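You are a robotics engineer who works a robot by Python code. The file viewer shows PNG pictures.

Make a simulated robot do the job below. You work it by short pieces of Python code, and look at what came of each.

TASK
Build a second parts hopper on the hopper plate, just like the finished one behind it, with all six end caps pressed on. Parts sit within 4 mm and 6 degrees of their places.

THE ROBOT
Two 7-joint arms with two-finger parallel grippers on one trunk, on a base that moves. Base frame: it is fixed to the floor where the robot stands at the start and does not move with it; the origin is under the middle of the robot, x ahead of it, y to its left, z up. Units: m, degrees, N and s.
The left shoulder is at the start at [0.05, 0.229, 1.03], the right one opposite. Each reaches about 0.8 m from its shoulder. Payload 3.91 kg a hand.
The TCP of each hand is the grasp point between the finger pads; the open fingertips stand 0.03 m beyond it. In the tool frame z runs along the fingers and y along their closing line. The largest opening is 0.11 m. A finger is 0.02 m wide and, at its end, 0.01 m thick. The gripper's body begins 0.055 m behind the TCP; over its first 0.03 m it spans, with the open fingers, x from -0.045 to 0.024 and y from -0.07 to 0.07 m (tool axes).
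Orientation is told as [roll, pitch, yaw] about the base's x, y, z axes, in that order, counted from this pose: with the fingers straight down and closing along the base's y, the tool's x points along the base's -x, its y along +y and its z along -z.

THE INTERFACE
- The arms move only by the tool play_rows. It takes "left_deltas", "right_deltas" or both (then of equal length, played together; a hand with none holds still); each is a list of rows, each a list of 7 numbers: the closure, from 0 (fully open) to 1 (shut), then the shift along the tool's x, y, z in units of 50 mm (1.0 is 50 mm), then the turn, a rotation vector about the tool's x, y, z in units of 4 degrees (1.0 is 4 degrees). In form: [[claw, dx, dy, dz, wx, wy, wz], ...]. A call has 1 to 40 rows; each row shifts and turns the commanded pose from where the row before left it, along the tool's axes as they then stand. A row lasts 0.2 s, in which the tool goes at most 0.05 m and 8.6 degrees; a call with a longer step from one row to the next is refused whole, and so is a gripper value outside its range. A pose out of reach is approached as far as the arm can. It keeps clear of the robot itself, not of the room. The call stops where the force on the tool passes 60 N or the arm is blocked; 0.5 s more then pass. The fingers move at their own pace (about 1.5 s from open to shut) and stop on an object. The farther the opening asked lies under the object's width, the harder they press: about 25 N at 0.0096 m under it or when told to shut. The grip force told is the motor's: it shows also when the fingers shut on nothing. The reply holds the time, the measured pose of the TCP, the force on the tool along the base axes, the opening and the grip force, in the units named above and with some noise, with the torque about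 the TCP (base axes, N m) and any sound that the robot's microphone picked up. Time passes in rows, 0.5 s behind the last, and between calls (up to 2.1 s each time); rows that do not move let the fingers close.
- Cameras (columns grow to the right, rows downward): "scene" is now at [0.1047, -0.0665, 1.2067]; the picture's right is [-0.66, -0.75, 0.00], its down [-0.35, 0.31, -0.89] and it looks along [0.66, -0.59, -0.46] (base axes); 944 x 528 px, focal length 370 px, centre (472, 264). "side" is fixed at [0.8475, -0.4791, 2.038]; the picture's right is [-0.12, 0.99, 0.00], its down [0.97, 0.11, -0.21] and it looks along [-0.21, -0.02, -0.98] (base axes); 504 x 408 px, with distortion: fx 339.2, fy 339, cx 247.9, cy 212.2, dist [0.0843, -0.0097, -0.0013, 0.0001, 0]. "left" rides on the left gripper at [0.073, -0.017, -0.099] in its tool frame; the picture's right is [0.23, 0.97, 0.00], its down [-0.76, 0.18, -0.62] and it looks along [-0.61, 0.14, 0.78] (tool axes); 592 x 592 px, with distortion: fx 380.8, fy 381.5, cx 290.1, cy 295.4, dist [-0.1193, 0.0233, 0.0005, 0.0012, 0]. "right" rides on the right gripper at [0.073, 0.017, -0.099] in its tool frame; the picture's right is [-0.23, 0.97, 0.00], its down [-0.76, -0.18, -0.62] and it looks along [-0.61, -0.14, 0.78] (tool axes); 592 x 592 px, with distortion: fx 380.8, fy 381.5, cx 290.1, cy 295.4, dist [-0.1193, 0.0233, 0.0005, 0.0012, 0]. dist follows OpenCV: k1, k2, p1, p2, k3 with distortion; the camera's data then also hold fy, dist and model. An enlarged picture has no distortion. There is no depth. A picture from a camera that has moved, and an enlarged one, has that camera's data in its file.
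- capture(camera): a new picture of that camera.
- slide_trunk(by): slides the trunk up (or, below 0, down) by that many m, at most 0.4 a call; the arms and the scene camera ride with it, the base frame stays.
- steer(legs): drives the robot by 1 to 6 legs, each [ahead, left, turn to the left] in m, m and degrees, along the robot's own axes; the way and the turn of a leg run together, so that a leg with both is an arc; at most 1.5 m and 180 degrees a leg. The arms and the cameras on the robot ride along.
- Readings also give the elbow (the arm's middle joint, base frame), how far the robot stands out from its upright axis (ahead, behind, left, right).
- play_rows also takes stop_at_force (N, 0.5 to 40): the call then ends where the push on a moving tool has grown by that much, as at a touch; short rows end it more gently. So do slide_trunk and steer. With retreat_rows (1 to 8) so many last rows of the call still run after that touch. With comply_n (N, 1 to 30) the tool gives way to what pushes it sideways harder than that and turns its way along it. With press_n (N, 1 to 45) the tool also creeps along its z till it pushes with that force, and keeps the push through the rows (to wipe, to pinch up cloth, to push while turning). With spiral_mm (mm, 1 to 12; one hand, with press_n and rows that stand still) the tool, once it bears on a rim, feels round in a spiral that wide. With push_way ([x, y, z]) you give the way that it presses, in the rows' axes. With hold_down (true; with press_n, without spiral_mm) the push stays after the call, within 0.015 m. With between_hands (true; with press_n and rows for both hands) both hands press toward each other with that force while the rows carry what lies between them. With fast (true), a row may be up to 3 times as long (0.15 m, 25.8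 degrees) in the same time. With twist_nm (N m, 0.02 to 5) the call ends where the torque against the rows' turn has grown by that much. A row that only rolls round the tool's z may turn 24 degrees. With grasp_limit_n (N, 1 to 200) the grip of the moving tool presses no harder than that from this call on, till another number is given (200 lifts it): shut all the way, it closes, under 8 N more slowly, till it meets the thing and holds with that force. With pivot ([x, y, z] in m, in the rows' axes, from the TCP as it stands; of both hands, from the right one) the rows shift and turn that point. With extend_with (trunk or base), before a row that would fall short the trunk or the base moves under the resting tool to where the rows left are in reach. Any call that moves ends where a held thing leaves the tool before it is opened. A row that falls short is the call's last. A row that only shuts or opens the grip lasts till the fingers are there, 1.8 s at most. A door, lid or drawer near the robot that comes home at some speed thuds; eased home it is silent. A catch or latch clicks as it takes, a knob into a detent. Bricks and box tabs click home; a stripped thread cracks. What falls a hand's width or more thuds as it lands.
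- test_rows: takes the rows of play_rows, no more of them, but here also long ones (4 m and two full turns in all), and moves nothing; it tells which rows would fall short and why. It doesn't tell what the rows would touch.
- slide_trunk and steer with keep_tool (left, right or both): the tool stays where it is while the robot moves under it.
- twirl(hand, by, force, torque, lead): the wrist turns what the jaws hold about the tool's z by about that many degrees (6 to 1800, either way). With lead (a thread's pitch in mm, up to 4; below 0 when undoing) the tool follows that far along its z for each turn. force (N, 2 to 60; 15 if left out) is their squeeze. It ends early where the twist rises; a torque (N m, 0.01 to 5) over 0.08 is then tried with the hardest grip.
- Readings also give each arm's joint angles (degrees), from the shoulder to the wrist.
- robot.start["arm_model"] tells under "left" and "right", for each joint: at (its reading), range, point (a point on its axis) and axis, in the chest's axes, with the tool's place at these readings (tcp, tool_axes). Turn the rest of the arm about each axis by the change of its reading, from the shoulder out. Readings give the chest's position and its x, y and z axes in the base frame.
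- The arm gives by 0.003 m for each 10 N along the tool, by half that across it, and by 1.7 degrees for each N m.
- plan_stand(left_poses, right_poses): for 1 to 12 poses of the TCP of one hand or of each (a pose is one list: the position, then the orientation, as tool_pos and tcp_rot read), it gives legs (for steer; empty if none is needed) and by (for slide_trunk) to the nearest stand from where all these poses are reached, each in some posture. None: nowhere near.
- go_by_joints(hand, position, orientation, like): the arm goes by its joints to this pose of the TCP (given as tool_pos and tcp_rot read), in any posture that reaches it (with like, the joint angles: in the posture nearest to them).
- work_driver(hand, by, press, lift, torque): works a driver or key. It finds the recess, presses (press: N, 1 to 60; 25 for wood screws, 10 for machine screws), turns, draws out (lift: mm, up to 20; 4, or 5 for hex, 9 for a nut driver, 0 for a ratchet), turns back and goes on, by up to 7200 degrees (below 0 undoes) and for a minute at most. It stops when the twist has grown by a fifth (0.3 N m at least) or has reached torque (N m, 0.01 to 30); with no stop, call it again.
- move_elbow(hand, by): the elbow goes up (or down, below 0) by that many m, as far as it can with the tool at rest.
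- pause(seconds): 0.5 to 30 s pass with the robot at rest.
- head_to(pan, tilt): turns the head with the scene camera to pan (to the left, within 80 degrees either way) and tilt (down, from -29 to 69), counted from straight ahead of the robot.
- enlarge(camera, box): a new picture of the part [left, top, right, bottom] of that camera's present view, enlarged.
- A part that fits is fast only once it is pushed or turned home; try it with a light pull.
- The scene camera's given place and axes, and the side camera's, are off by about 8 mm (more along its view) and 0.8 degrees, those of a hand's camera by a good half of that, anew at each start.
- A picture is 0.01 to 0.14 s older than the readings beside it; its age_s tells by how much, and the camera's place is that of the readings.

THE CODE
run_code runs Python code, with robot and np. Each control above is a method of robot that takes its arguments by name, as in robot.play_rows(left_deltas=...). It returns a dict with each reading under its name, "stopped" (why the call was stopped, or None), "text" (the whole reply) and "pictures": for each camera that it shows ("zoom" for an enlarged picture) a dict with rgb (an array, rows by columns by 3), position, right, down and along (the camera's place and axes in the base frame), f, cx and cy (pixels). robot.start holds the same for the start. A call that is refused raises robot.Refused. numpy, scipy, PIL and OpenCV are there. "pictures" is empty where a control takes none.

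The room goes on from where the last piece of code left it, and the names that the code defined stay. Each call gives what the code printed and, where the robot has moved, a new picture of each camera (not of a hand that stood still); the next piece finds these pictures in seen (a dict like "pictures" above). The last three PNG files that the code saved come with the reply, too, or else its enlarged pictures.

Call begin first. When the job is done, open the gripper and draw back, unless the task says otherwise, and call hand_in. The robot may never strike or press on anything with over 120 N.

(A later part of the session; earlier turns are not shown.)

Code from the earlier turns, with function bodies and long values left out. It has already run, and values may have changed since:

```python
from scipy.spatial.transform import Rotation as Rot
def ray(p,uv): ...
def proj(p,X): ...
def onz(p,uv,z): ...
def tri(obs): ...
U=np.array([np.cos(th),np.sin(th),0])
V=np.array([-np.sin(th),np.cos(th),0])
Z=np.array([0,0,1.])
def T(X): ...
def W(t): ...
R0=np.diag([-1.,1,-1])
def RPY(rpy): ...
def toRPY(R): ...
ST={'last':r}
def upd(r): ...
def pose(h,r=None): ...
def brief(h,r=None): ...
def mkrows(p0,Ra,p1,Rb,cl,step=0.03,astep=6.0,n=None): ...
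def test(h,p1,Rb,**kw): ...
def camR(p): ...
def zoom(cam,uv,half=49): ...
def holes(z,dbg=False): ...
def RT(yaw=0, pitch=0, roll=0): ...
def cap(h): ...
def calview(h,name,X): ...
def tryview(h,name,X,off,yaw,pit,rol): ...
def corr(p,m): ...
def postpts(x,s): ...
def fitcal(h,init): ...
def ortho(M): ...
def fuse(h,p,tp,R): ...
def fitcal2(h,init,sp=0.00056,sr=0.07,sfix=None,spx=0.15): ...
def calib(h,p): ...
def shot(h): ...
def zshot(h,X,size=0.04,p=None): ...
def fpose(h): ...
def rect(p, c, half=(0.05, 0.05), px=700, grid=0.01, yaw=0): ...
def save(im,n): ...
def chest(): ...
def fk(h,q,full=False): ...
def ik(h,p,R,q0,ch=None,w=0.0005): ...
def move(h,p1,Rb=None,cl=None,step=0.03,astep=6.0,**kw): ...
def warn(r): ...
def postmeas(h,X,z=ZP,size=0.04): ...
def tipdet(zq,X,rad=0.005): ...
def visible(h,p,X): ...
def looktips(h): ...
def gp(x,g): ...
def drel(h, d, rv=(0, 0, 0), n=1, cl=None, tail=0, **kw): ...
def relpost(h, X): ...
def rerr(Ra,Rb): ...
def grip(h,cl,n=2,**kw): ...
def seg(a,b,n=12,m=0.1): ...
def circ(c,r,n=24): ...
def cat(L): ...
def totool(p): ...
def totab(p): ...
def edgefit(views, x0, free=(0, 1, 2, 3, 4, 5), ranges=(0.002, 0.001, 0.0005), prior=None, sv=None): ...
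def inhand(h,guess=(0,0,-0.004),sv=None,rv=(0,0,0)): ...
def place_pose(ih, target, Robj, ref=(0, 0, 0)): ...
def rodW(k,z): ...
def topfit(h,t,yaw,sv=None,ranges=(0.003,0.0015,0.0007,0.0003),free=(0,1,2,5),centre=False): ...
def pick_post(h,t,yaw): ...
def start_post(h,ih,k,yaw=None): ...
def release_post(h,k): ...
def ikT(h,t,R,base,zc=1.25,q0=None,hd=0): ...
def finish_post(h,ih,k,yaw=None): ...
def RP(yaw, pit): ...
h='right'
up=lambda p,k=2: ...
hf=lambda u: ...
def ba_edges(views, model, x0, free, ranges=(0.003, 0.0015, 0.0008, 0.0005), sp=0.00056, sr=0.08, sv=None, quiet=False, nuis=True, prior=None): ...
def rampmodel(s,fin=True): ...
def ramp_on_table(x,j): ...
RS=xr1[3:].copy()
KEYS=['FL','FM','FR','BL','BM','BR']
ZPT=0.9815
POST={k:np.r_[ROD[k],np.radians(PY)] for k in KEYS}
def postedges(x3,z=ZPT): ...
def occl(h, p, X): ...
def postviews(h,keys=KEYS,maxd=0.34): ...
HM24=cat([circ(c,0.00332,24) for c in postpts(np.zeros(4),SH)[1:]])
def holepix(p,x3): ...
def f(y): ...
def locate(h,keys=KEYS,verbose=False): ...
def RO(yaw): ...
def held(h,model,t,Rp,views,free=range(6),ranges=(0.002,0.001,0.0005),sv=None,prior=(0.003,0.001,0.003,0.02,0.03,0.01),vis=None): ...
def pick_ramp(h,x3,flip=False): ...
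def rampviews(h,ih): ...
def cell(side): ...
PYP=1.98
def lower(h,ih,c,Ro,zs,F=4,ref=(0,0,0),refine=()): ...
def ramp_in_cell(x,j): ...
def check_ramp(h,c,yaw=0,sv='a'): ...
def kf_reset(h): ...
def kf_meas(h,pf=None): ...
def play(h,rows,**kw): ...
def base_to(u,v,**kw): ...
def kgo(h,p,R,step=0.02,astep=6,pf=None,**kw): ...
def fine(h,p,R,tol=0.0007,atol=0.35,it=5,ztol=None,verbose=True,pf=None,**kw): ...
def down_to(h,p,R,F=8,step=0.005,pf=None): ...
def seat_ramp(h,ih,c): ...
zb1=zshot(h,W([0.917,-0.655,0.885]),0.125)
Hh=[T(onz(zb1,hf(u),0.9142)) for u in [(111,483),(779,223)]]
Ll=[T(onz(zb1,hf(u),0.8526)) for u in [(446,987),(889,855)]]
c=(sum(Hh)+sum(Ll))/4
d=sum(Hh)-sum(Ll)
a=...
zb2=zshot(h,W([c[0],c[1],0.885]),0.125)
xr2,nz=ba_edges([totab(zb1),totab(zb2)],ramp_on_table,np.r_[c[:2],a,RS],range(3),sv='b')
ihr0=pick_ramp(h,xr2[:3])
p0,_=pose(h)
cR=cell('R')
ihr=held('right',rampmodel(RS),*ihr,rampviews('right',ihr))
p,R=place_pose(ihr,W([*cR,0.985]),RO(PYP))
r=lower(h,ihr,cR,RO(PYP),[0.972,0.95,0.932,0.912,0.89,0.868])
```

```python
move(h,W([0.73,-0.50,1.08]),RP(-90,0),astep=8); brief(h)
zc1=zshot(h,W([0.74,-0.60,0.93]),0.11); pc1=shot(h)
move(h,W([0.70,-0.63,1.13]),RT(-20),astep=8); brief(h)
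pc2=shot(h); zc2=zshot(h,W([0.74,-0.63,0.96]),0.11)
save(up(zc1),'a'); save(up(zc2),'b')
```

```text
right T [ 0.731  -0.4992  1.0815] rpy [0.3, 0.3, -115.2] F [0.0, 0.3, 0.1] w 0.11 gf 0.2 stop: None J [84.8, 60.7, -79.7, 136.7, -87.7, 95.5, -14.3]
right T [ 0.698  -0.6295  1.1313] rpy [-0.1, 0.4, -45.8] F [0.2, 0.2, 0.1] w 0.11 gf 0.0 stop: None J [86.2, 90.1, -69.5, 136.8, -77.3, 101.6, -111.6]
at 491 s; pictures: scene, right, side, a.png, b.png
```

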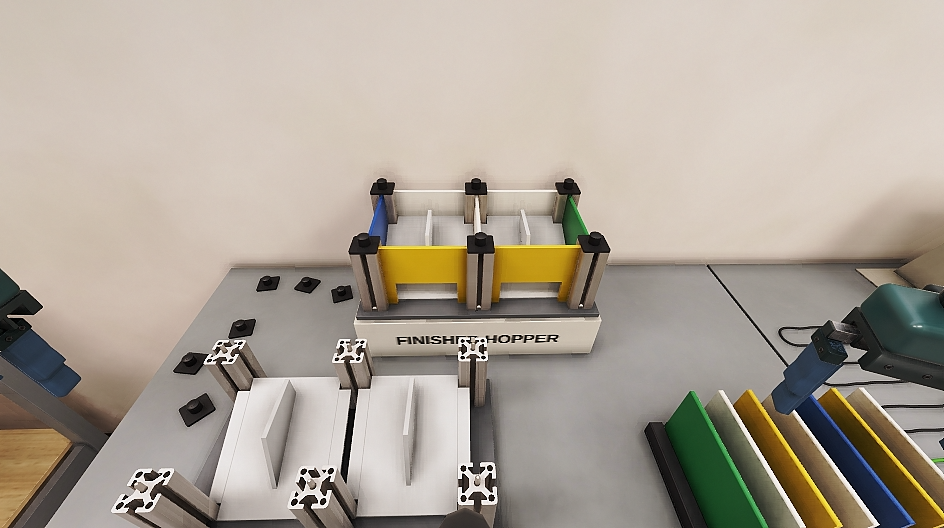

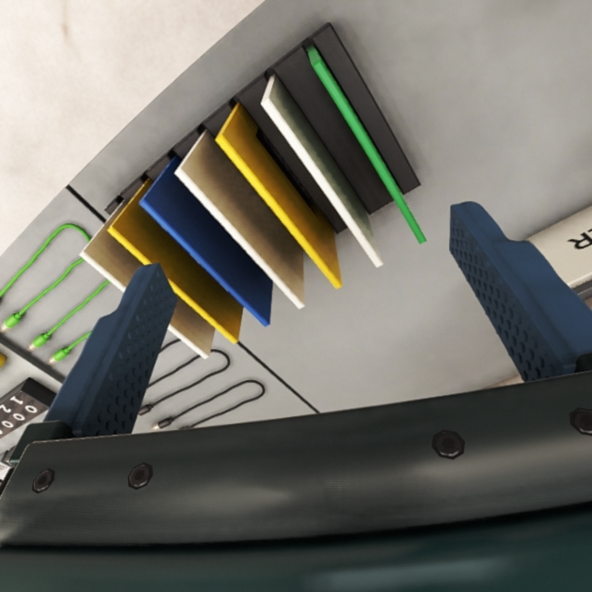

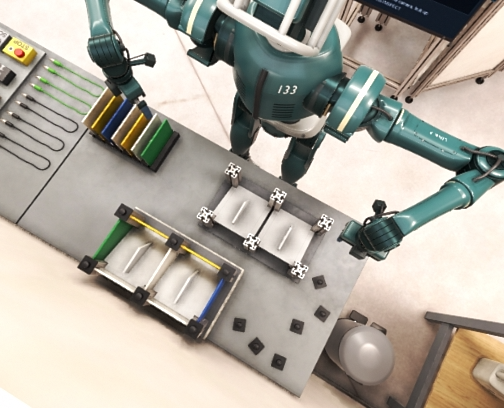

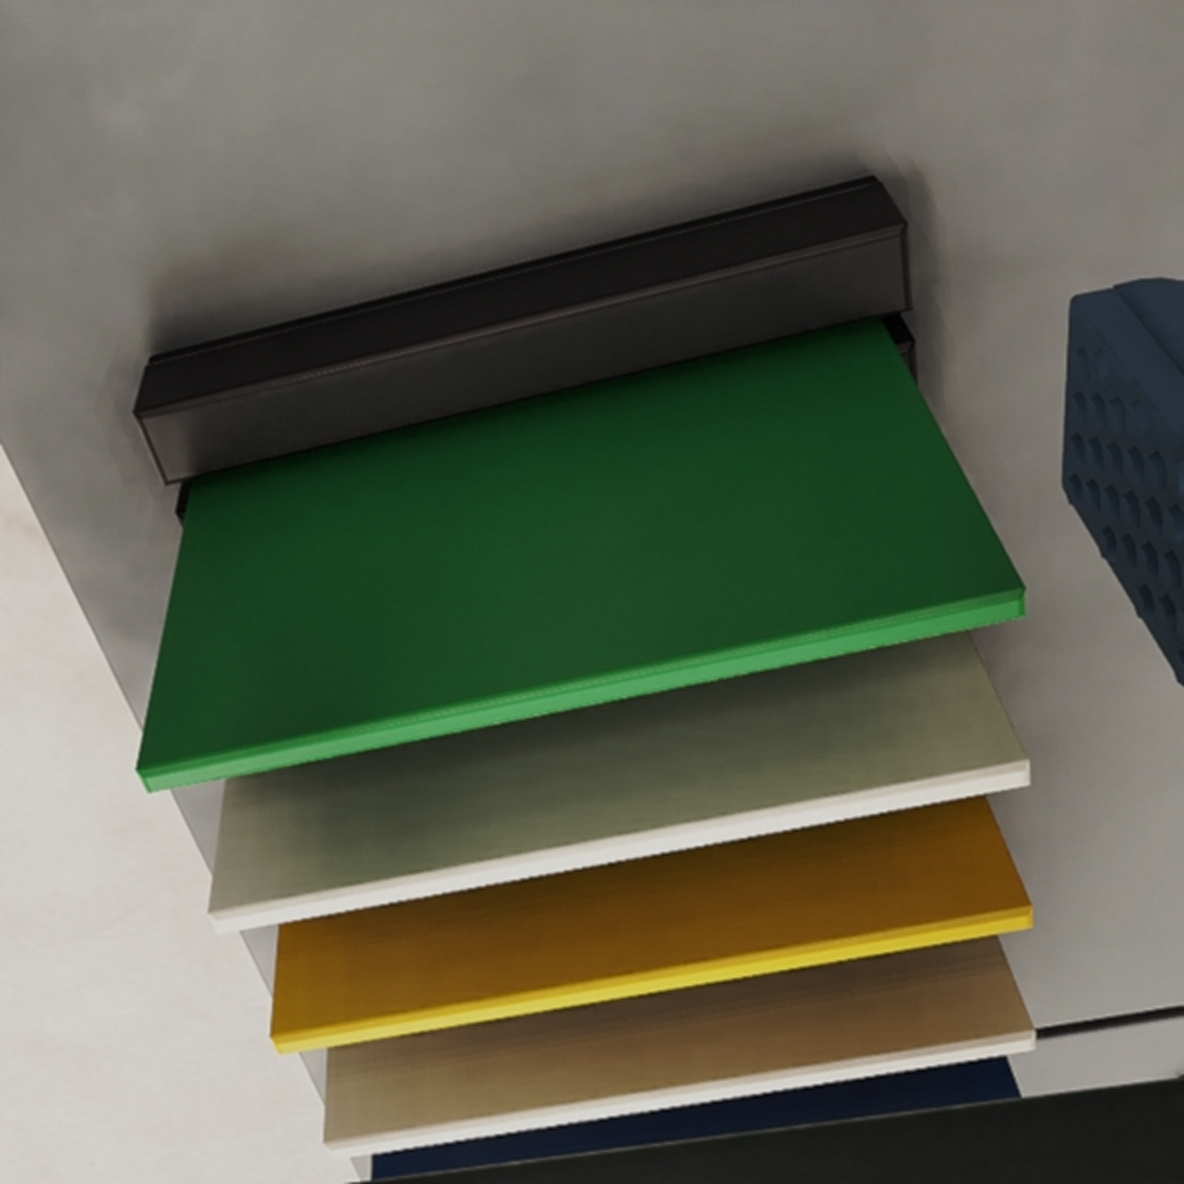

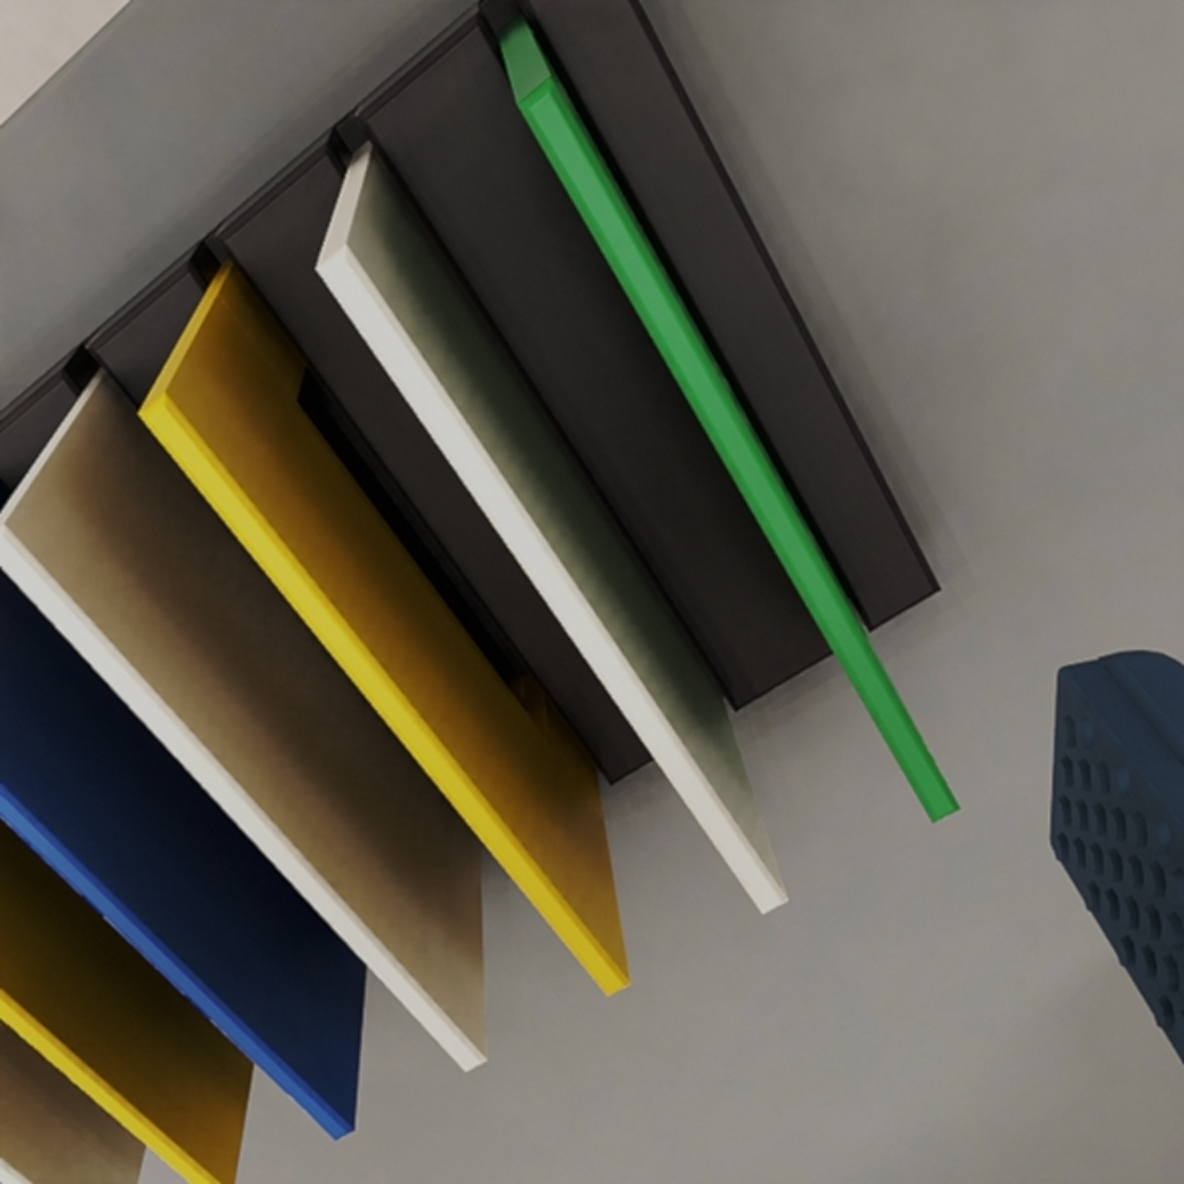

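```python
prs={'g_near':((142,778),(535,93)),'g_far':((1024,603),(946,816)),'w_near':((212,921),(332,257)),'w_far':((1029,774),(775,909)),'y_near':((275,1044),(152,405)),'y_far':((1032,918),(619,991))}
Q={}
for k,(a,b) in prs.items():
    X,e=tri([(zc1,hf(a)),(zc2,hf(b))]); Q[k]=T(X); print(k,T(X),e)
for k in 'gwy':
    d=Q[k+'_far']-Q[k+'_near']; print(k,np.linalg.norm(d),np.degrees(np.arctan2(d[1],d[0])),(Q[k+'_far']+Q[k+'_near'])/2)
zt=np.mean([v[2] for v in Q.values()])
ends=[((316,52),(423,241)),((267,104),(379,266)),((220,140),(338,287)),((178,172),(301,307)),((143,201),(266,324)),((111,229),(236,343)),((83,254),(205,357))]
PAN=[]
for a,b in ends:
    A,B=T(onz(pc2,a,zt)),T(onz(pc2,b,zt)); print(A,B,np.linalg.norm(B-A))
```

```text
g_near [ 0.6596 -0.5925  0.9704] [0.0001, 0.0001]
g_far [ 0.8101 -0.5864  0.9713] [0.0001, 0.0001]
w_near [ 0.6609 -0.6305  0.9705] [0.0001, 0.0001]
w_far [ 0.8119 -0.6245  0.9715] [0.0002, 0.0002]
y_near [ 0.6627 -0.669   0.9704] [0.0, 0.0]
y_far [ 0.8134 -0.6625  0.9715] [0.0001, 0.0001]
g 0.15065922132816964 2.323501911753811 [ 0.7349 -0.5894  0.9708]
w 0.15114583644437113 2.273325497212059 [ 0.7364 -0.6275  0.971 ]
y 0.15088796836152402 2.4688089012153283 [ 0.738  -0.6658  0.971 ]
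[ 0.6547 -0.5897  0.9709] [ 0.8092 -0.5861  0.9709] 0.1545228756797489
[ 0.6632 -0.6305  0.9709] [ 0.812  -0.6251  0.9709] 0.1489103955166742
[ 0.6644 -0.6691  0.9709] [ 0.8127 -0.6633  0.9709] 0.14845769367275044
[ 0.6649 -0.7073  0.9709] [ 0.8145 -0.7011  0.9709] 0.14968210063935342
[ 0.6663 -0.7439  0.9709] [ 0.8144 -0.7386  0.9709] 0.14815419203165714
[ 0.6683 -0.7824  0.9709] [ 0.819  -0.7772  0.9709] 0.15084093978923657
[ 0.6702 -0.8207  0.9709] [ 0.818  -0.816   0.9709] 0.1479281760951993
at 491 s; pictures: none, as the robot has not moved
```

```python
RACK=[np.array([0.7349+0.00155*i,-0.5894-0.038*i]) for i in range(7)]; RYAW=2.35; ZRT=0.971
b=(0.385,-0.15); q0=np.array([90,40,-80,110,-88,95,-60.])
for i in (0,3,6):
    for y in (2,-178): print(i,y,ikT(h,(*RACK[i],0.97),RT(y),b,q0=q0),ikT(h,(*RACK[i],1.13),RT(y),b,q0=q0))
SL={'right':('FR','BR'),'div':('FM','BM'),'left':('FL','BL'),'backL':('BL','BM'),'backR':('BM','BR'),'frontL':('FL','FM'),'frontR':('FM','FR')}
for k,(a,b_) in SL.items():
    c=(POST[a][:2]+POST[b_][:2])/2
    for y in ((2,-178) if k in('right','div','left') else (-88,)): print(k,y,ikT(h,(*c,0.976),RT(y),b,q0=q0),ikT(h,(*c,1.13),RT(y),b,q0=q0))
```

```text
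0 2 (array([  76.,   88.,  -93.,  111.,  -97.,   75., -158.]), np.float64(0.0)) (array([  92.,   89.,  -78.,  112.,  -85.,  102., -158.]), np.float64(0.0))
0 -178 (array([ 76.,  88., -93., 111., -97.,  75.,  22.]), np.float64(0.0)) (array([ 92.,  89., -78., 112., -85., 102.,  22.]), np.float64(0.0))
3 2 (array([ -12.,   97.,  -11.,   96.,  -90.,   66., -171.]), np.float64(18.9)) (array([  54.,   93.,  -43.,   97.,  -90.,  101., -171.]), np.float64(23.8))
3 -178 (array([ 77.,  91., -93.,  92., -90.,  74.,  -1.]), np.float64(0.0)) (array([ 91.,  91., -79.,  93., -89., 103.,  -1.]), np.float64(0.0))
6 2 (array([ -25.,  103.,   -9.,   84.,  -90.,   54., -171.]), np.float64(61.1)) (array([  11.,  103.,  -15.,   85.,  -90.,   84., -171.]), np.float64(74.2))
6 -178 (array([ 75.,  84., -91.,  62., -84.,  75., -25.]), np.float64(0.0)) (array([ 93.,  85., -78.,  63., -96., 103., -25.]), np.float64(0.0))
right 2 (array([  79.,   44.,  -94.,  115., -102.,   83., -110.]), np.float64(0.0)) (array([  91.,   43.,  -78.,  116.,  -84.,  101., -109.]), np.float64(0.0))
right -178 (array([  68.,   44.,  -80.,  115., -107.,   92.,   68.]), np.float64(0.0)) (array([ 97.,  44., -85., 116., -81.,  97.,  70.]), np.float64(0.0))
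div 2 (array([  80.,   13.,  -94.,   99., -101.,   85.,  -95.]), np.float64(0.0)) (array([ 93.,  13., -81., 100., -85.,  99., -94.]), np.float64(0.0))
div -178 (array([  66.,   12.,  -79.,   99., -113.,   99.,   81.]), np.float64(0.0)) (array([100.,  13., -88., 100., -80.,  93.,  85.]), np.float64(0.0))
left 2 (array([ 79., -19., -95.,  64., -99.,  85., -98.]), np.float64(0.0)) (array([ 95., -19., -82.,  65., -88.,  98., -97.]), np.float64(0.0))
left -178 (array([  72.,  -19.,  -85.,   64., -110.,   92.,   80.]), np.float64(0.0)) (array([ 98., -19., -85.,  65., -84.,  95.,  83.]), np.float64(0.0))
backL -88 (array([  79.,   -7.,  -90.,   63., -101.,   86.,  -22.]), np.float64(0.0)) (array([ 95.,  -7., -83.,  63., -88.,  98., -21.]), np.float64(0.0))
backR -88 (array([  78.,   23.,  -88.,   89., -101.,   87.,  -26.]), np.float64(0.0)) (array([ 94.,  23., -82.,  90., -87.,  99., -25.]), np.float64(0.0))
frontL -88 (array([  73.,   -2.,  -91.,  101., -107.,   93.,   10.]), np.float64(0.0)) (array([ 98.,  -3., -83., 101., -81.,  94.,  13.]), np.float64(0.0))
frontR -88 (array([  71.,   31.,  -89.,  126., -109.,   93.,    3.]), np.float64(0.0)) (array([ 97.,  31., -82., 127., -78.,  95.,   6.]), np.float64(0.0))
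at 491 s; pictures: none, as the robot has not moved
```

```python
PLEN=0.151; PH=0.117
def paneltop(L=None,t=0.003,z=-0.0008):
    L=(L or PLEN)/2
    return cat([seg((-L,-t,z),(L,-t,z),24,0.04),seg((-L,t,z),(L,t,z),24,0.04),seg((-L,-t,z),(-L,t,z),6,0.25),seg((L,-t,z),(L,t,z),6,0.25)])
def panel_in_rack(x,j):
    P,Tn=paneltop(x[4]); Rz=Rot.from_euler('z',x[3]).as_matrix(); return P@Rz.T+x[:3],Tn@Rz.T
def look_panel(h,i,flip=False):
    yaw=RYAW-(180 if flip else 0); O=W([*RACK[i],ZRT]); Ro=RO(yaw)
    move(h,O+Ro@[-0.02,-0.0165,0.085],RT(yaw),cl=0.5,astep=8)
    p=shot(h); v=[totab(zshot(h,O+Ro@[s*0.06,0,0],0.035,p)) for s in(-1,1)]
    x,_=ba_edges(v,panel_in_rack,np.r_[RACK[i],ZRT,np.radians(RYAW),PLEN],(0,1,3,4),ranges=(0.0025,0.0015,0.0007),nuis=False,sv='b',quiet=True)
    print('panel',x[:3],np.degrees(x[3]).round(2),'L',x[4].round(4),'off',(x[:2]-RACK[i])*1000); return x
xp=look_panel(h,0); brief(h)
```

```text
panel [ 0.7344 -0.5896  0.971 ] 2.29 L 0.151 off [-0.4638 -0.1969]
right T [ 0.7158 -0.6085  1.0511] rpy [-0.2, 0.1, -22.9] F [0.6, -0.1, 0.6] w 0.0549 gf 0.2 stop: None J [75.6, 85.2, -77.2, 137.3, -92.0, 90.0, -130.5]
at 492 s; pictures: scene, right, side, b.png
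```

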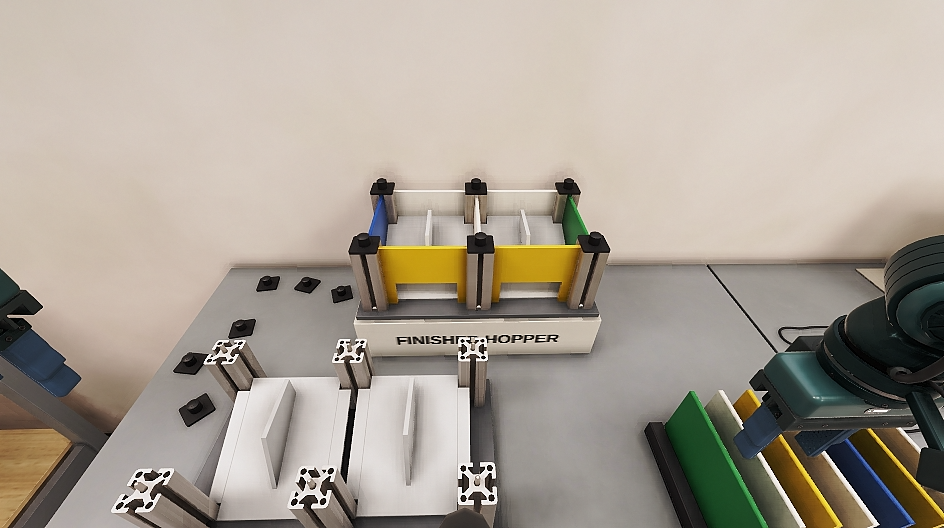

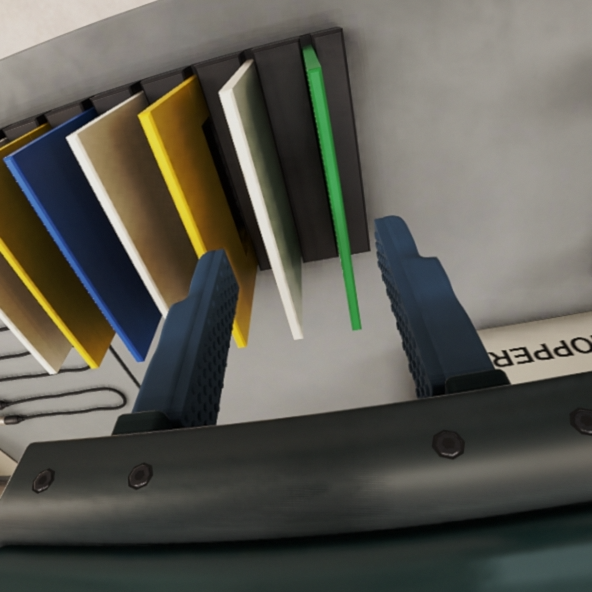

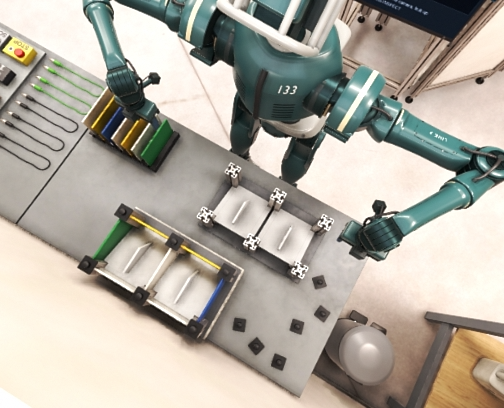

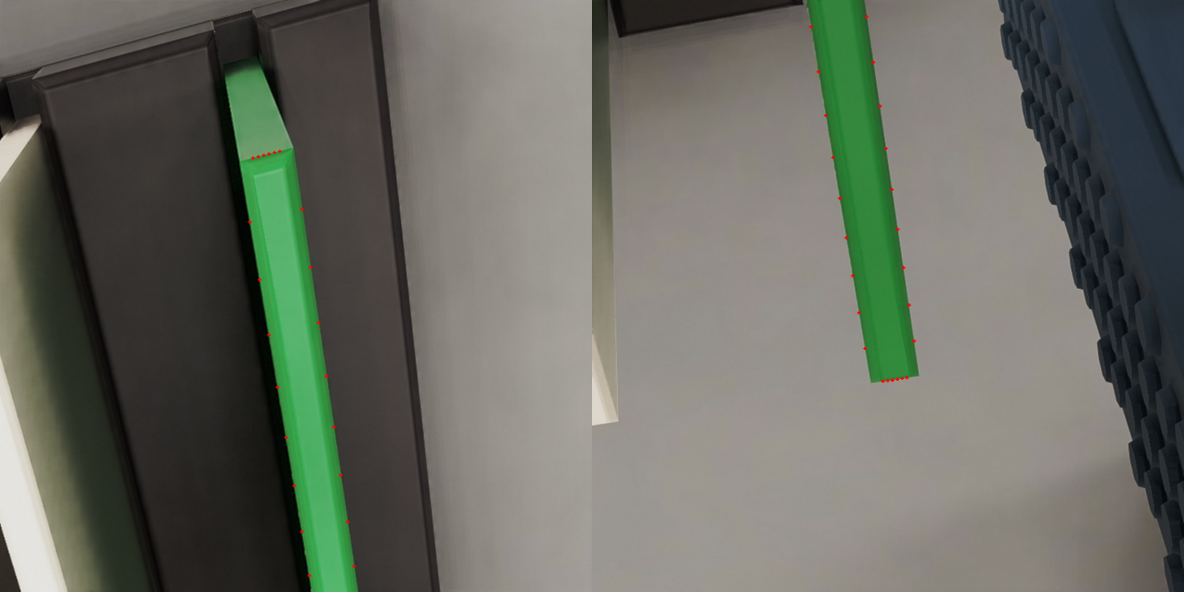

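```python
def pick_panel(h,x,flip=False):
    yaw=np.degrees(x[3])-(180 if flip else 0); O=W(x[:3]); Ro=RO(yaw); Rg=RT(yaw); pg=O+Ro@[-0.010,0,0.001]
    move(h,pg+[0,0,0.05],Rg,cl=0.79); grip(h,0.79,1)
    fine(h,pg+[0,0,0.037],Rg,tol=0.001,atol=0.5)
    r=down_to(h,pg,Rg,F=5,step=0.01); assert not r['stopped']
    tm,Rm=fine(h,pg,Rg,tol=0.0008,atol=0.4,it=3)
    grip(h,1.0); brief(h)
    t=Rm.T@(O-tm); Rp=Rm.T@Ro
    r=drel(h,(0,0,0.04),n=8,stop_at_force=8); assert not r['stopped']
    drel(h,(0,0,0.115),n=6); brief(h)
    # the pads set the panel's plane; keep only its shift and lean within that plane
    pit=np.arctan2(-Rp[0,2],-Rp[2,2]); t[1]=0
    return t,Rot.from_euler('y',pit).as_matrix()@R0
ihp0=pick_panel(h,xp); print(ihp0)
p=shot(h); tm,Rm=p['tool']; pt=lambda q:tm+Rm@(ihp0[0]+ihp0[1]@np.array(q))
z1=zshot(h,pt((-0.07,0,-0.05)),0.035,p); save(up(z1),'a')
print(proj(z1,[pt((-PLEN/2,s*0.003,zz)) for zz in(0,-PH) for s in(1,-1)])*2)
```

```text
fine right [[-1.0, -1.2, -14.7, 0.32], [-0.1, 0.9, -0.1, 0.21]]
at [ 0.7256 -0.589   0.9713] err [-1.1 -1.   0.7] 0.28 F [ 0.2 -0.6  0. ] M [-0.02  0.   -0.01] 
fine right [[-1.1, -1.0, 0.7, 0.28], [-1.1, -1.1, 0.7, 0.28]]
right T [ 0.7244 -0.5902  0.9725] rpy [0.1, -0.2, -23.3] F [-1.2, 0.1, -0.3] w 0.0054 gf 24.9 stop: None J [62.9, 78.7, -81.8, 133.7, -106.7, 80.3, -126.1]
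right T [ 0.7254 -0.5892  1.1269] rpy [0.2, -0.1, -23.3] F [0.0, 0.5, -0.9] w 0.0054 gf 25.1 stop: None J [80.0, 78.6, -64.0, 134.9, -79.8, 102.6, -125.2]
(array([-0.0089,  0.    ,  0.0003]), array([[-1.    ,  0.    , -0.0037],
       [ 0.    ,  1.    ,  0.    ],
       [ 0.0037,  0.    , -1.    ]]))
[[559.5531 561.5094]
 [408.8091 601.6655]
 [671.6182 299.6856]
 [599.1637 320.1519]]
at 501 s; pictures: scene, right, side, a.png
```

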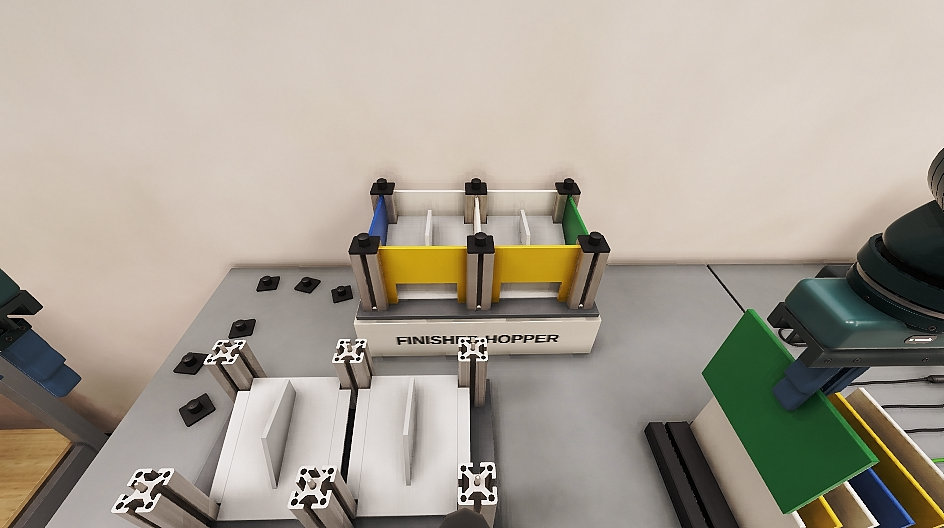

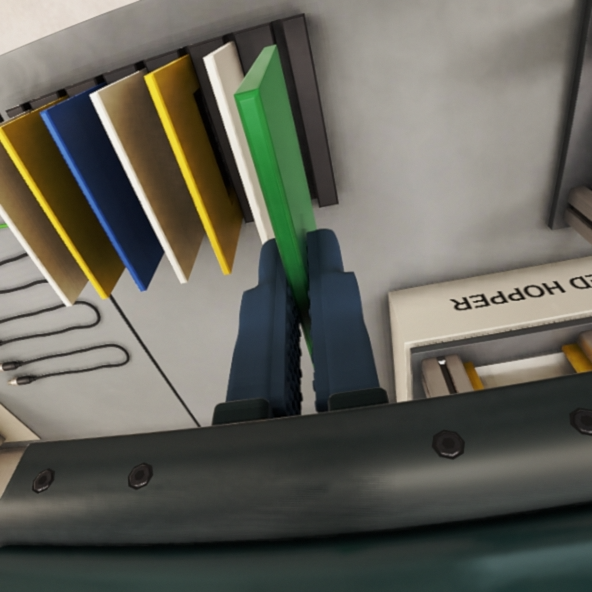

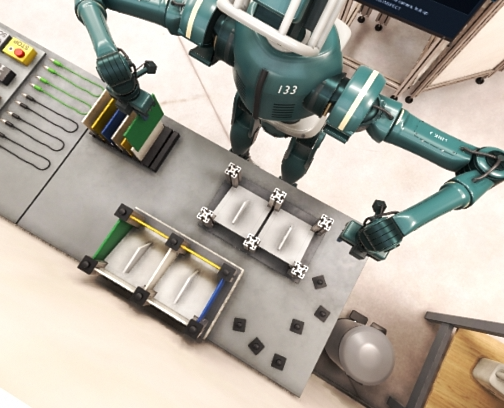

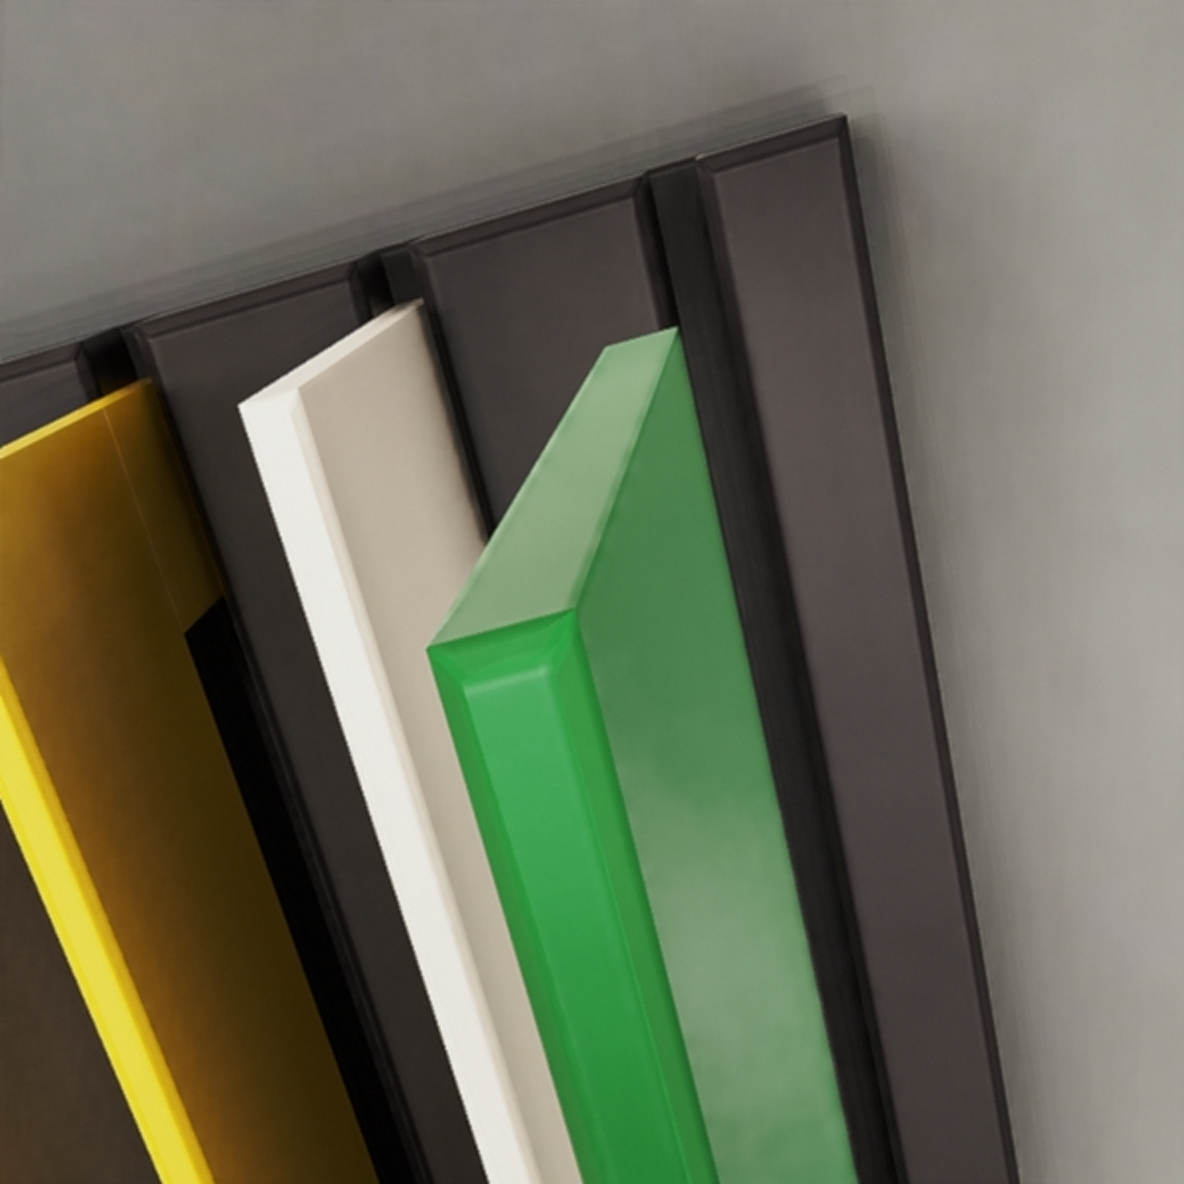

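```python
PLEN=0.1507
def panelheld(h,ih,sv='a'):
    L=PLEN/2; t=0.003; z0=-0.0012; z1=-PH+0.0012
    ends=[seg((-L,-t,z0),(-L,t,z0),14,0.15),seg((-L,-t,z1),(-L,t,z1),14,0.15)]
    sides=[seg((-L,-t,z0),(-L,-t,z1),14,0.05),seg((-L,-t,z0),(-0.045,-t,z0),12,0.1),seg((-L,t,z1),(-0.05,t,z1),10,0.1)]
    p=shot(h); tm,Rm=p['tool']; v=totool(zshot(h,tm+Rm@(ih[0]+ih[1]@np.array((-0.066,0,-0.05))),0.035,p))
    def mk(M,Rp):
        def md(x,j):
            Rr=Rot.from_rotvec(x[3:]).as_matrix()@Rp; return M[0]@Rr.T+x[:3],M[1]@Rr.T
        return md
    x,_=ba_edges([v],mk(cat(ends[1:]),ih[1]),np.r_[ih[0],0,0,0],(0,),ranges=(0.0035,0.0015),nuis=False,quiet=True)
    x,_=ba_edges([v],mk(cat(ends+sides),ih[1]),x,(0,1,3,4,5),ranges=(0.001,0.0006,0.0004),nuis=False,quiet=True,sv=sv,prior=(0.003,0.0002,1,0.003,0.01,0.003))
    Rp=Rot.from_rotvec(x[3:]).as_matrix()@ih[1]
    print('panel in tool',x[:3]*1000,'turn',np.degrees(x[3:]),'bottom',(x[:3]+Rp@[0,0,-PH])*1000); return x[:3],Rp
ihp=panelheld(h,ihp0)
def slot(name,yaw0):
    a,b=SL[name]; A,B=POST[a][:2],POST[b][:2]; d=B-A; y=np.degrees(np.arctan2(d[1],d[0])); y+=180*np.round((yaw0-y)/180)
    return (A+B)/2,y
def hover_panel(h,ih,name,yaw0):
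    c,y=slot(name,yaw0)
    p,R=place_pose(ih,W([*c,1.012]),RO(y),(0,0,-PH)); move(h,p,R,step=0.025,astep=6); brief(h)
    fine(h,p,R,tol=0.001,pf=locate,it=3)
    p,R=place_pose(ih,W([*c,0.985]),RO(y),(0,0,-PH)); r=down_to(h,p,R,F=4,pf=locate)
    locate(h,verbose=True)
    fine(h,p,R,tol=0.0006,atol=0.35,pf=locate,stop_at_force=4); return c,y
c,y=hover_panel(h,ihp,'right',2)
```

```text
panel in tool [-10.4601  -0.0668   0.3392] turn [-0.0722  0.0576 -0.0294] bottom [ -9.9116   0.0804 117.3378]
right T [ 0.7667 -0.3047  1.1301] rpy [0.1, -0.2, -23.4] F [0.8, 0.3, -0.1] w 0.0054 gf 25.4 stop: None J [91.9, 17.8, -79.5, 111.8, -84.3, 99.5, -87.5]
fine right [[0.2, 0.2, 1.1, 0.3]]
at [ 0.7653 -0.3044  1.1023] err [1.7 1.5 0. ] 0.61 F [ 0.7 -0.  -0.9] M [ 0.04  0.02 -0.04] 
fine right [[1.7, 1.5, 0.0, 0.61], [0.9, 2.3, -0.8, 0.16], [0.1, 0.1, 0.0, 0.23]]
at 507 s; pictures: scene, right, side, a.png
```

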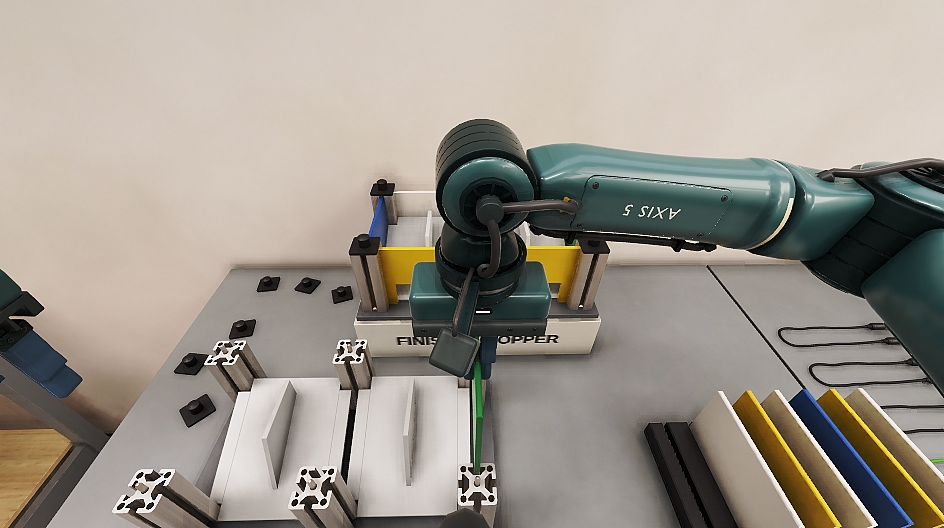

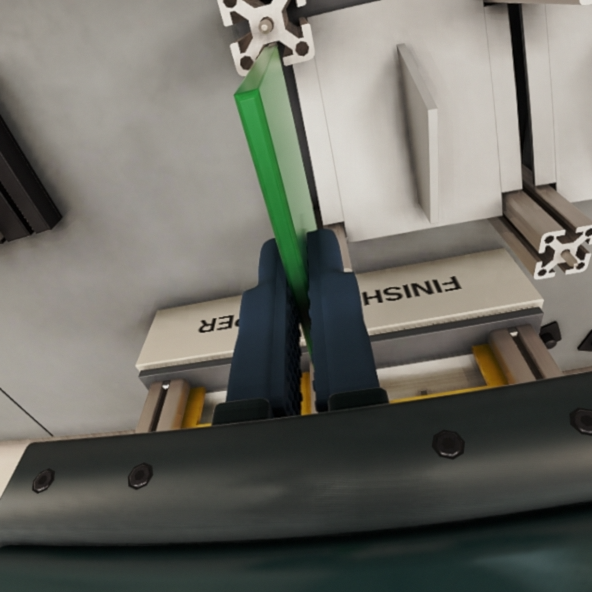

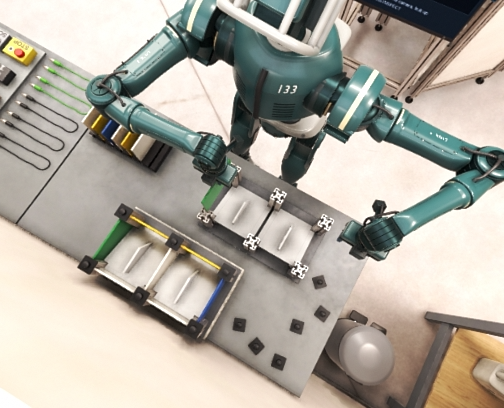

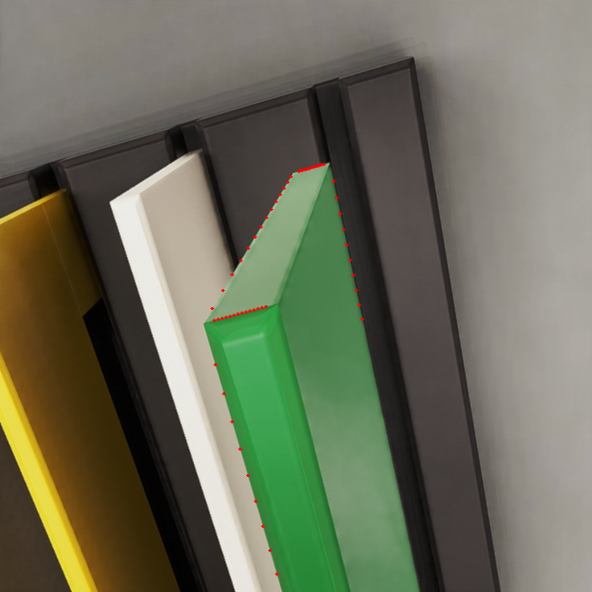

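```python
def occl(h,p,X,extra=()):
    tm,Rm=p['tool']; Xw=np.atleast_2d(X)@np.stack([U,V,Z]); Xt=(Xw-tm)@Rm; c=Rm.T@(p['position']-tm)
    w=ST['last'][h+'_gripper_width']/2
    boxes=[((-0.045,-0.075,-0.2),(0.026,0.075,-0.053))]+list(EXTRA.get(h,[]))
    for s in(1,-1):
        y=sorted([s*(w-0.002),s*(w+0.021)]); boxes.append(((-0.013,y[0],-0.06),(0.013,y[1],0.032)))
    hid=np.zeros(len(Xt),bool); d=Xt-c
    for lo,hi in boxes:
        t1=(np.array(lo)-c)/d; t2=(np.array(hi)-c)/d; a=np.minimum(t1,t2).max(1); b=np.maximum(t1,t2).min(1)
        hid|=(a<b)&(a<1)&(b>0)
    uv=proj(p,Xw); rr=(Xw-p['position']); cosang=rr@p['along']/np.linalg.norm(rr,axis=1)
    return hid|(uv<6).any(1)|(uv>586).any(1)|(cosang<0.6)
EXTRA={}
CAPPED=set()
def locate(h,keys=KEYS,verbose=False,sv=None,maxd=0.36):
    p0=shot(h); tm,Rm=p0['tool']; vs=[]; ms=[]; used=[]
    for k in keys:
        if k in CAPPED: continue
        x=POST[k]; Rz=Rot.from_euler('z',x[2]).as_matrix(); P=HM24[0]@Rz.T+[x[0],x[1],ZPT]; Tn=HM24[1]@Rz.T
        m=~occl(h,p0,P)
        if m.sum()>=36 and np.linalg.norm(W(P.mean(0))-p0['position'])<maxd:
            vs.append(totab(zshot(h,W(P[m].mean(0)),0.028,p0))); ms.append((P[m],Tn[m])); used.append(k)
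    if not vs: return tm,Rm
    c=T(tm)
    def md(x,j):
        Rr=Rot.from_rotvec(x[3:]).as_matrix(); return (ms[j][0]-c)@Rr.T+c+x[:3],ms[j][1]@Rr.T
    x,_=ba_edges(vs,md,np.zeros(6),range(6),ranges=(0.002,0.001,0.0005),nuis=False,quiet=True,sv=sv,prior=[0.0004]*3+[np.radians(0.03)]*3)
    M=np.stack([U,V,Z]); Rr=M.T@Rot.from_rotvec(x[3:]).as_matrix()@M
    t2=tm-Rr.T@W(x[:3])
    if verbose: print('locate',used,T(t2-tm)*1000,np.degrees(-x[3:]))
    return t2,Rr.T@Rm
EXTRA[h]=[((-0.09,-0.004,-0.002),(0.068,0.004,0.119))]
t2,R2=locate(h,verbose=True,sv='b')
def panel_err(ih,c,y,t2,R2):
    out=[]
    for s in(-1,1):
        X=T(t2+R2@(ih[0]+ih[1]@np.array([s*PLEN/2,0,-PH]))); d=X[:2]-c
        ca,sa=np.cos(np.radians(y)),np.sin(np.radians(y)); out.append([round((d[0]*ca+d[1]*sa-s*PLEN/2)*1000,2),round((-d[0]*sa+d[1]*ca)*1000,2),round(X[2],4)])
    return np.array(out)
print(panel_err(ihp,c,y,t2,R2))
save(up(zshot(h,W([*POST['FR'][:2],ZPT])+0.012*U,0.025)),'a')
```

```text
locate ['BM'] [-0.6773  0.3805 -0.1019] [ 0.0143  0.0201 -0.0375]
[[-0.65   -0.1     0.9848]
 [-0.65   -0.25    0.9849]]
at 507 s; pictures: b.png, a.png
```

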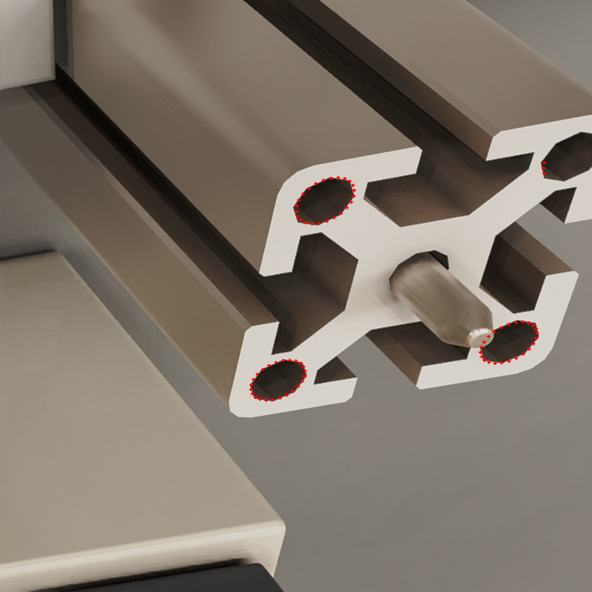

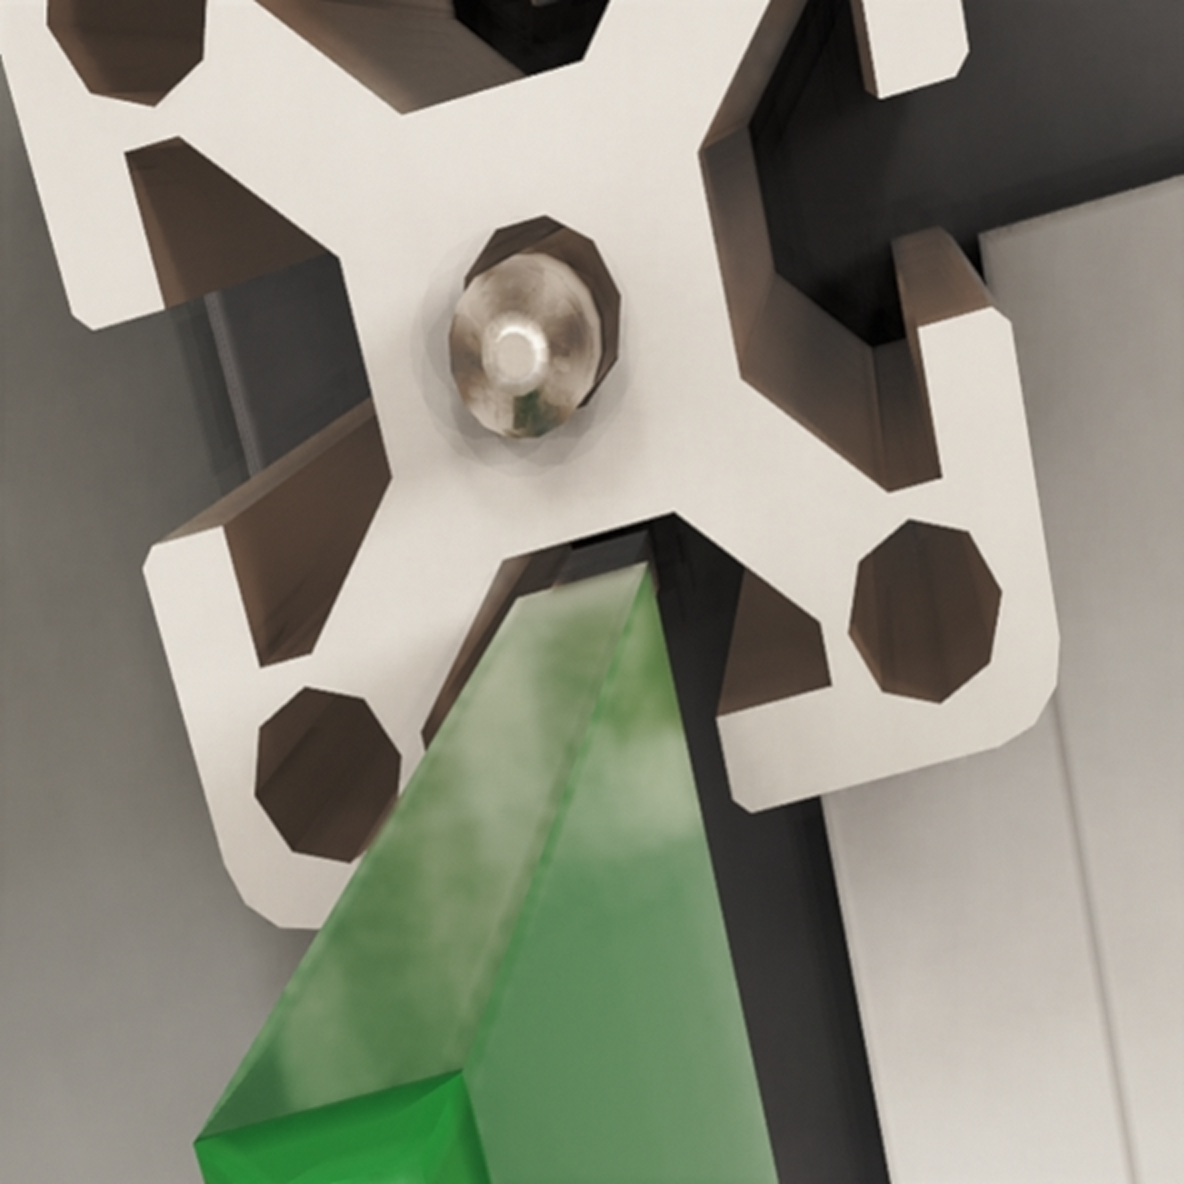

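```python
def locate(h,keys=KEYS,verbose=False,sv=None,maxd=0.36):
    p0=shot(h); tm,Rm=p0['tool']; vs=[]; ms=[]; used=[]
    for k in keys:
        if k in CAPPED: continue
        x=POST[k]; Rz=Rot.from_euler('z',x[2]).as_matrix(); P=HM24[0]@Rz.T+[x[0],x[1],ZPT]; Tn=HM24[1]@Rz.T
        m=~occl(h,p0,P)
        if m.sum()>=20 and np.linalg.norm(W(P.mean(0))-p0['position'])<maxd:
            vs.append(totab(zshot(h,W(P[m].mean(0)),0.028,p0))); ms.append((P[m],Tn[m])); used.append(k)
    if not vs: return tm,Rm
    c=T(tm)
    def md(x,j):
        Rr=Rot.from_rotvec(x[3:]).as_matrix(); return (ms[j][0]-c)@Rr.T+c+x[:3],ms[j][1]@Rr.T
    x,_=ba_edges(vs,md,np.zeros(6),range(6),ranges=(0.002,0.001,0.0005),nuis=False,quiet=True,sv=sv,prior=[0.0004]*3+[np.radians(0.03)]*3)
    M=np.stack([U,V,Z]); Rr=M.T@Rot.from_rotvec(x[3:]).as_matrix()@M
    t2=tm-Rr.T@W(x[:3])
    if verbose: print('locate',used,T(t2-tm)*1000,np.degrees(-x[3:]))
    return t2,Rr.T@Rm
t2,R2=locate(h,verbose=True); print(panel_err(ihp,c,y,t2,R2))
def insert_panel(h,ih,c,y,zs=(0.975,0.955,0.932,0.91,0.888,0.868),F=5):
    for z in zs:
        p,R=place_pose(ih,W([*c,z]),RO(y),(0,0,-PH)); r=down_to(h,p,R,F=F,step=0.003 if z>0.97 else 0.005)
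        if r['stopped']: return False
    p,R=place_pose(ih,W([*c,0.857]),RO(y),(0,0,-PH)); r=down_to(h,p,R,F=F,step=0.002)
    tm,Rm=fpose(h); X=T(tm+Rm@ih[0]); print('panel top at',X); return X[2]
ok=insert_panel(h,ihp,c,y)
```

```text
locate ['FR', 'BM'] [-0.6657  0.1256  0.0935] [0.0146 0.0196 0.023 ]
[[-0.65   -0.43    0.985 ]
 [-0.65   -0.42    0.9851]]
at [ 0.767  -0.3012  1.0936] err [-0.1 -1.7 -1.3] 0.17 F [ 0.4 -0.3 -1.1] M [ 0.   -0.01 -0.02] 
at [ 0.7668 -0.3024  1.0724] err [ 0.1 -0.5 -0.1] 0.13 F [-0.7  0.5 -1.6] M [-0.    0.01  0.02] 
at [ 0.7671 -0.302   1.0496] err [-0.2 -0.9 -0.3] 0.16 F [-0.7  0.2 -0.9] M [ 0.    0.04 -0.03] 
at [ 0.7678 -0.3024  1.0272] err [-0.9 -0.6  0.1] 0.18 F [ 0.  -0.3 -0.9] M [-0.01 -0.03  0.01] 
at [ 0.7683 -0.3021  1.004 ] err [-1.4 -0.8  1.2] 0.31 F [-0.4  0.7 -0.7] M [0.03 0.   0.  ] 
at [ 0.7669 -0.3035  0.9845] err [-0.   0.5  0.8] 0.28 F [-0.6  0.4 -0.8] M [-0.01  0.02 -0.02] 
  >> stopped in row 6 (right hand): the force on the tool changed by as much as was asked; the commanded pose now lies on the row's line, as far along as the tool got
at [ 0.7677 -0.3018  0.9788] err [-0.8 -1.1 -4.5] 0.07 F [-0.2 -0.7  0.1] M [-0.03 -0.08  0.08] STOP
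panel top at [ 0.7782 -0.3015  0.9785]
at 517 s; pictures: scene, right, side, 1061_zoom.png, 1062_zoom.png
```

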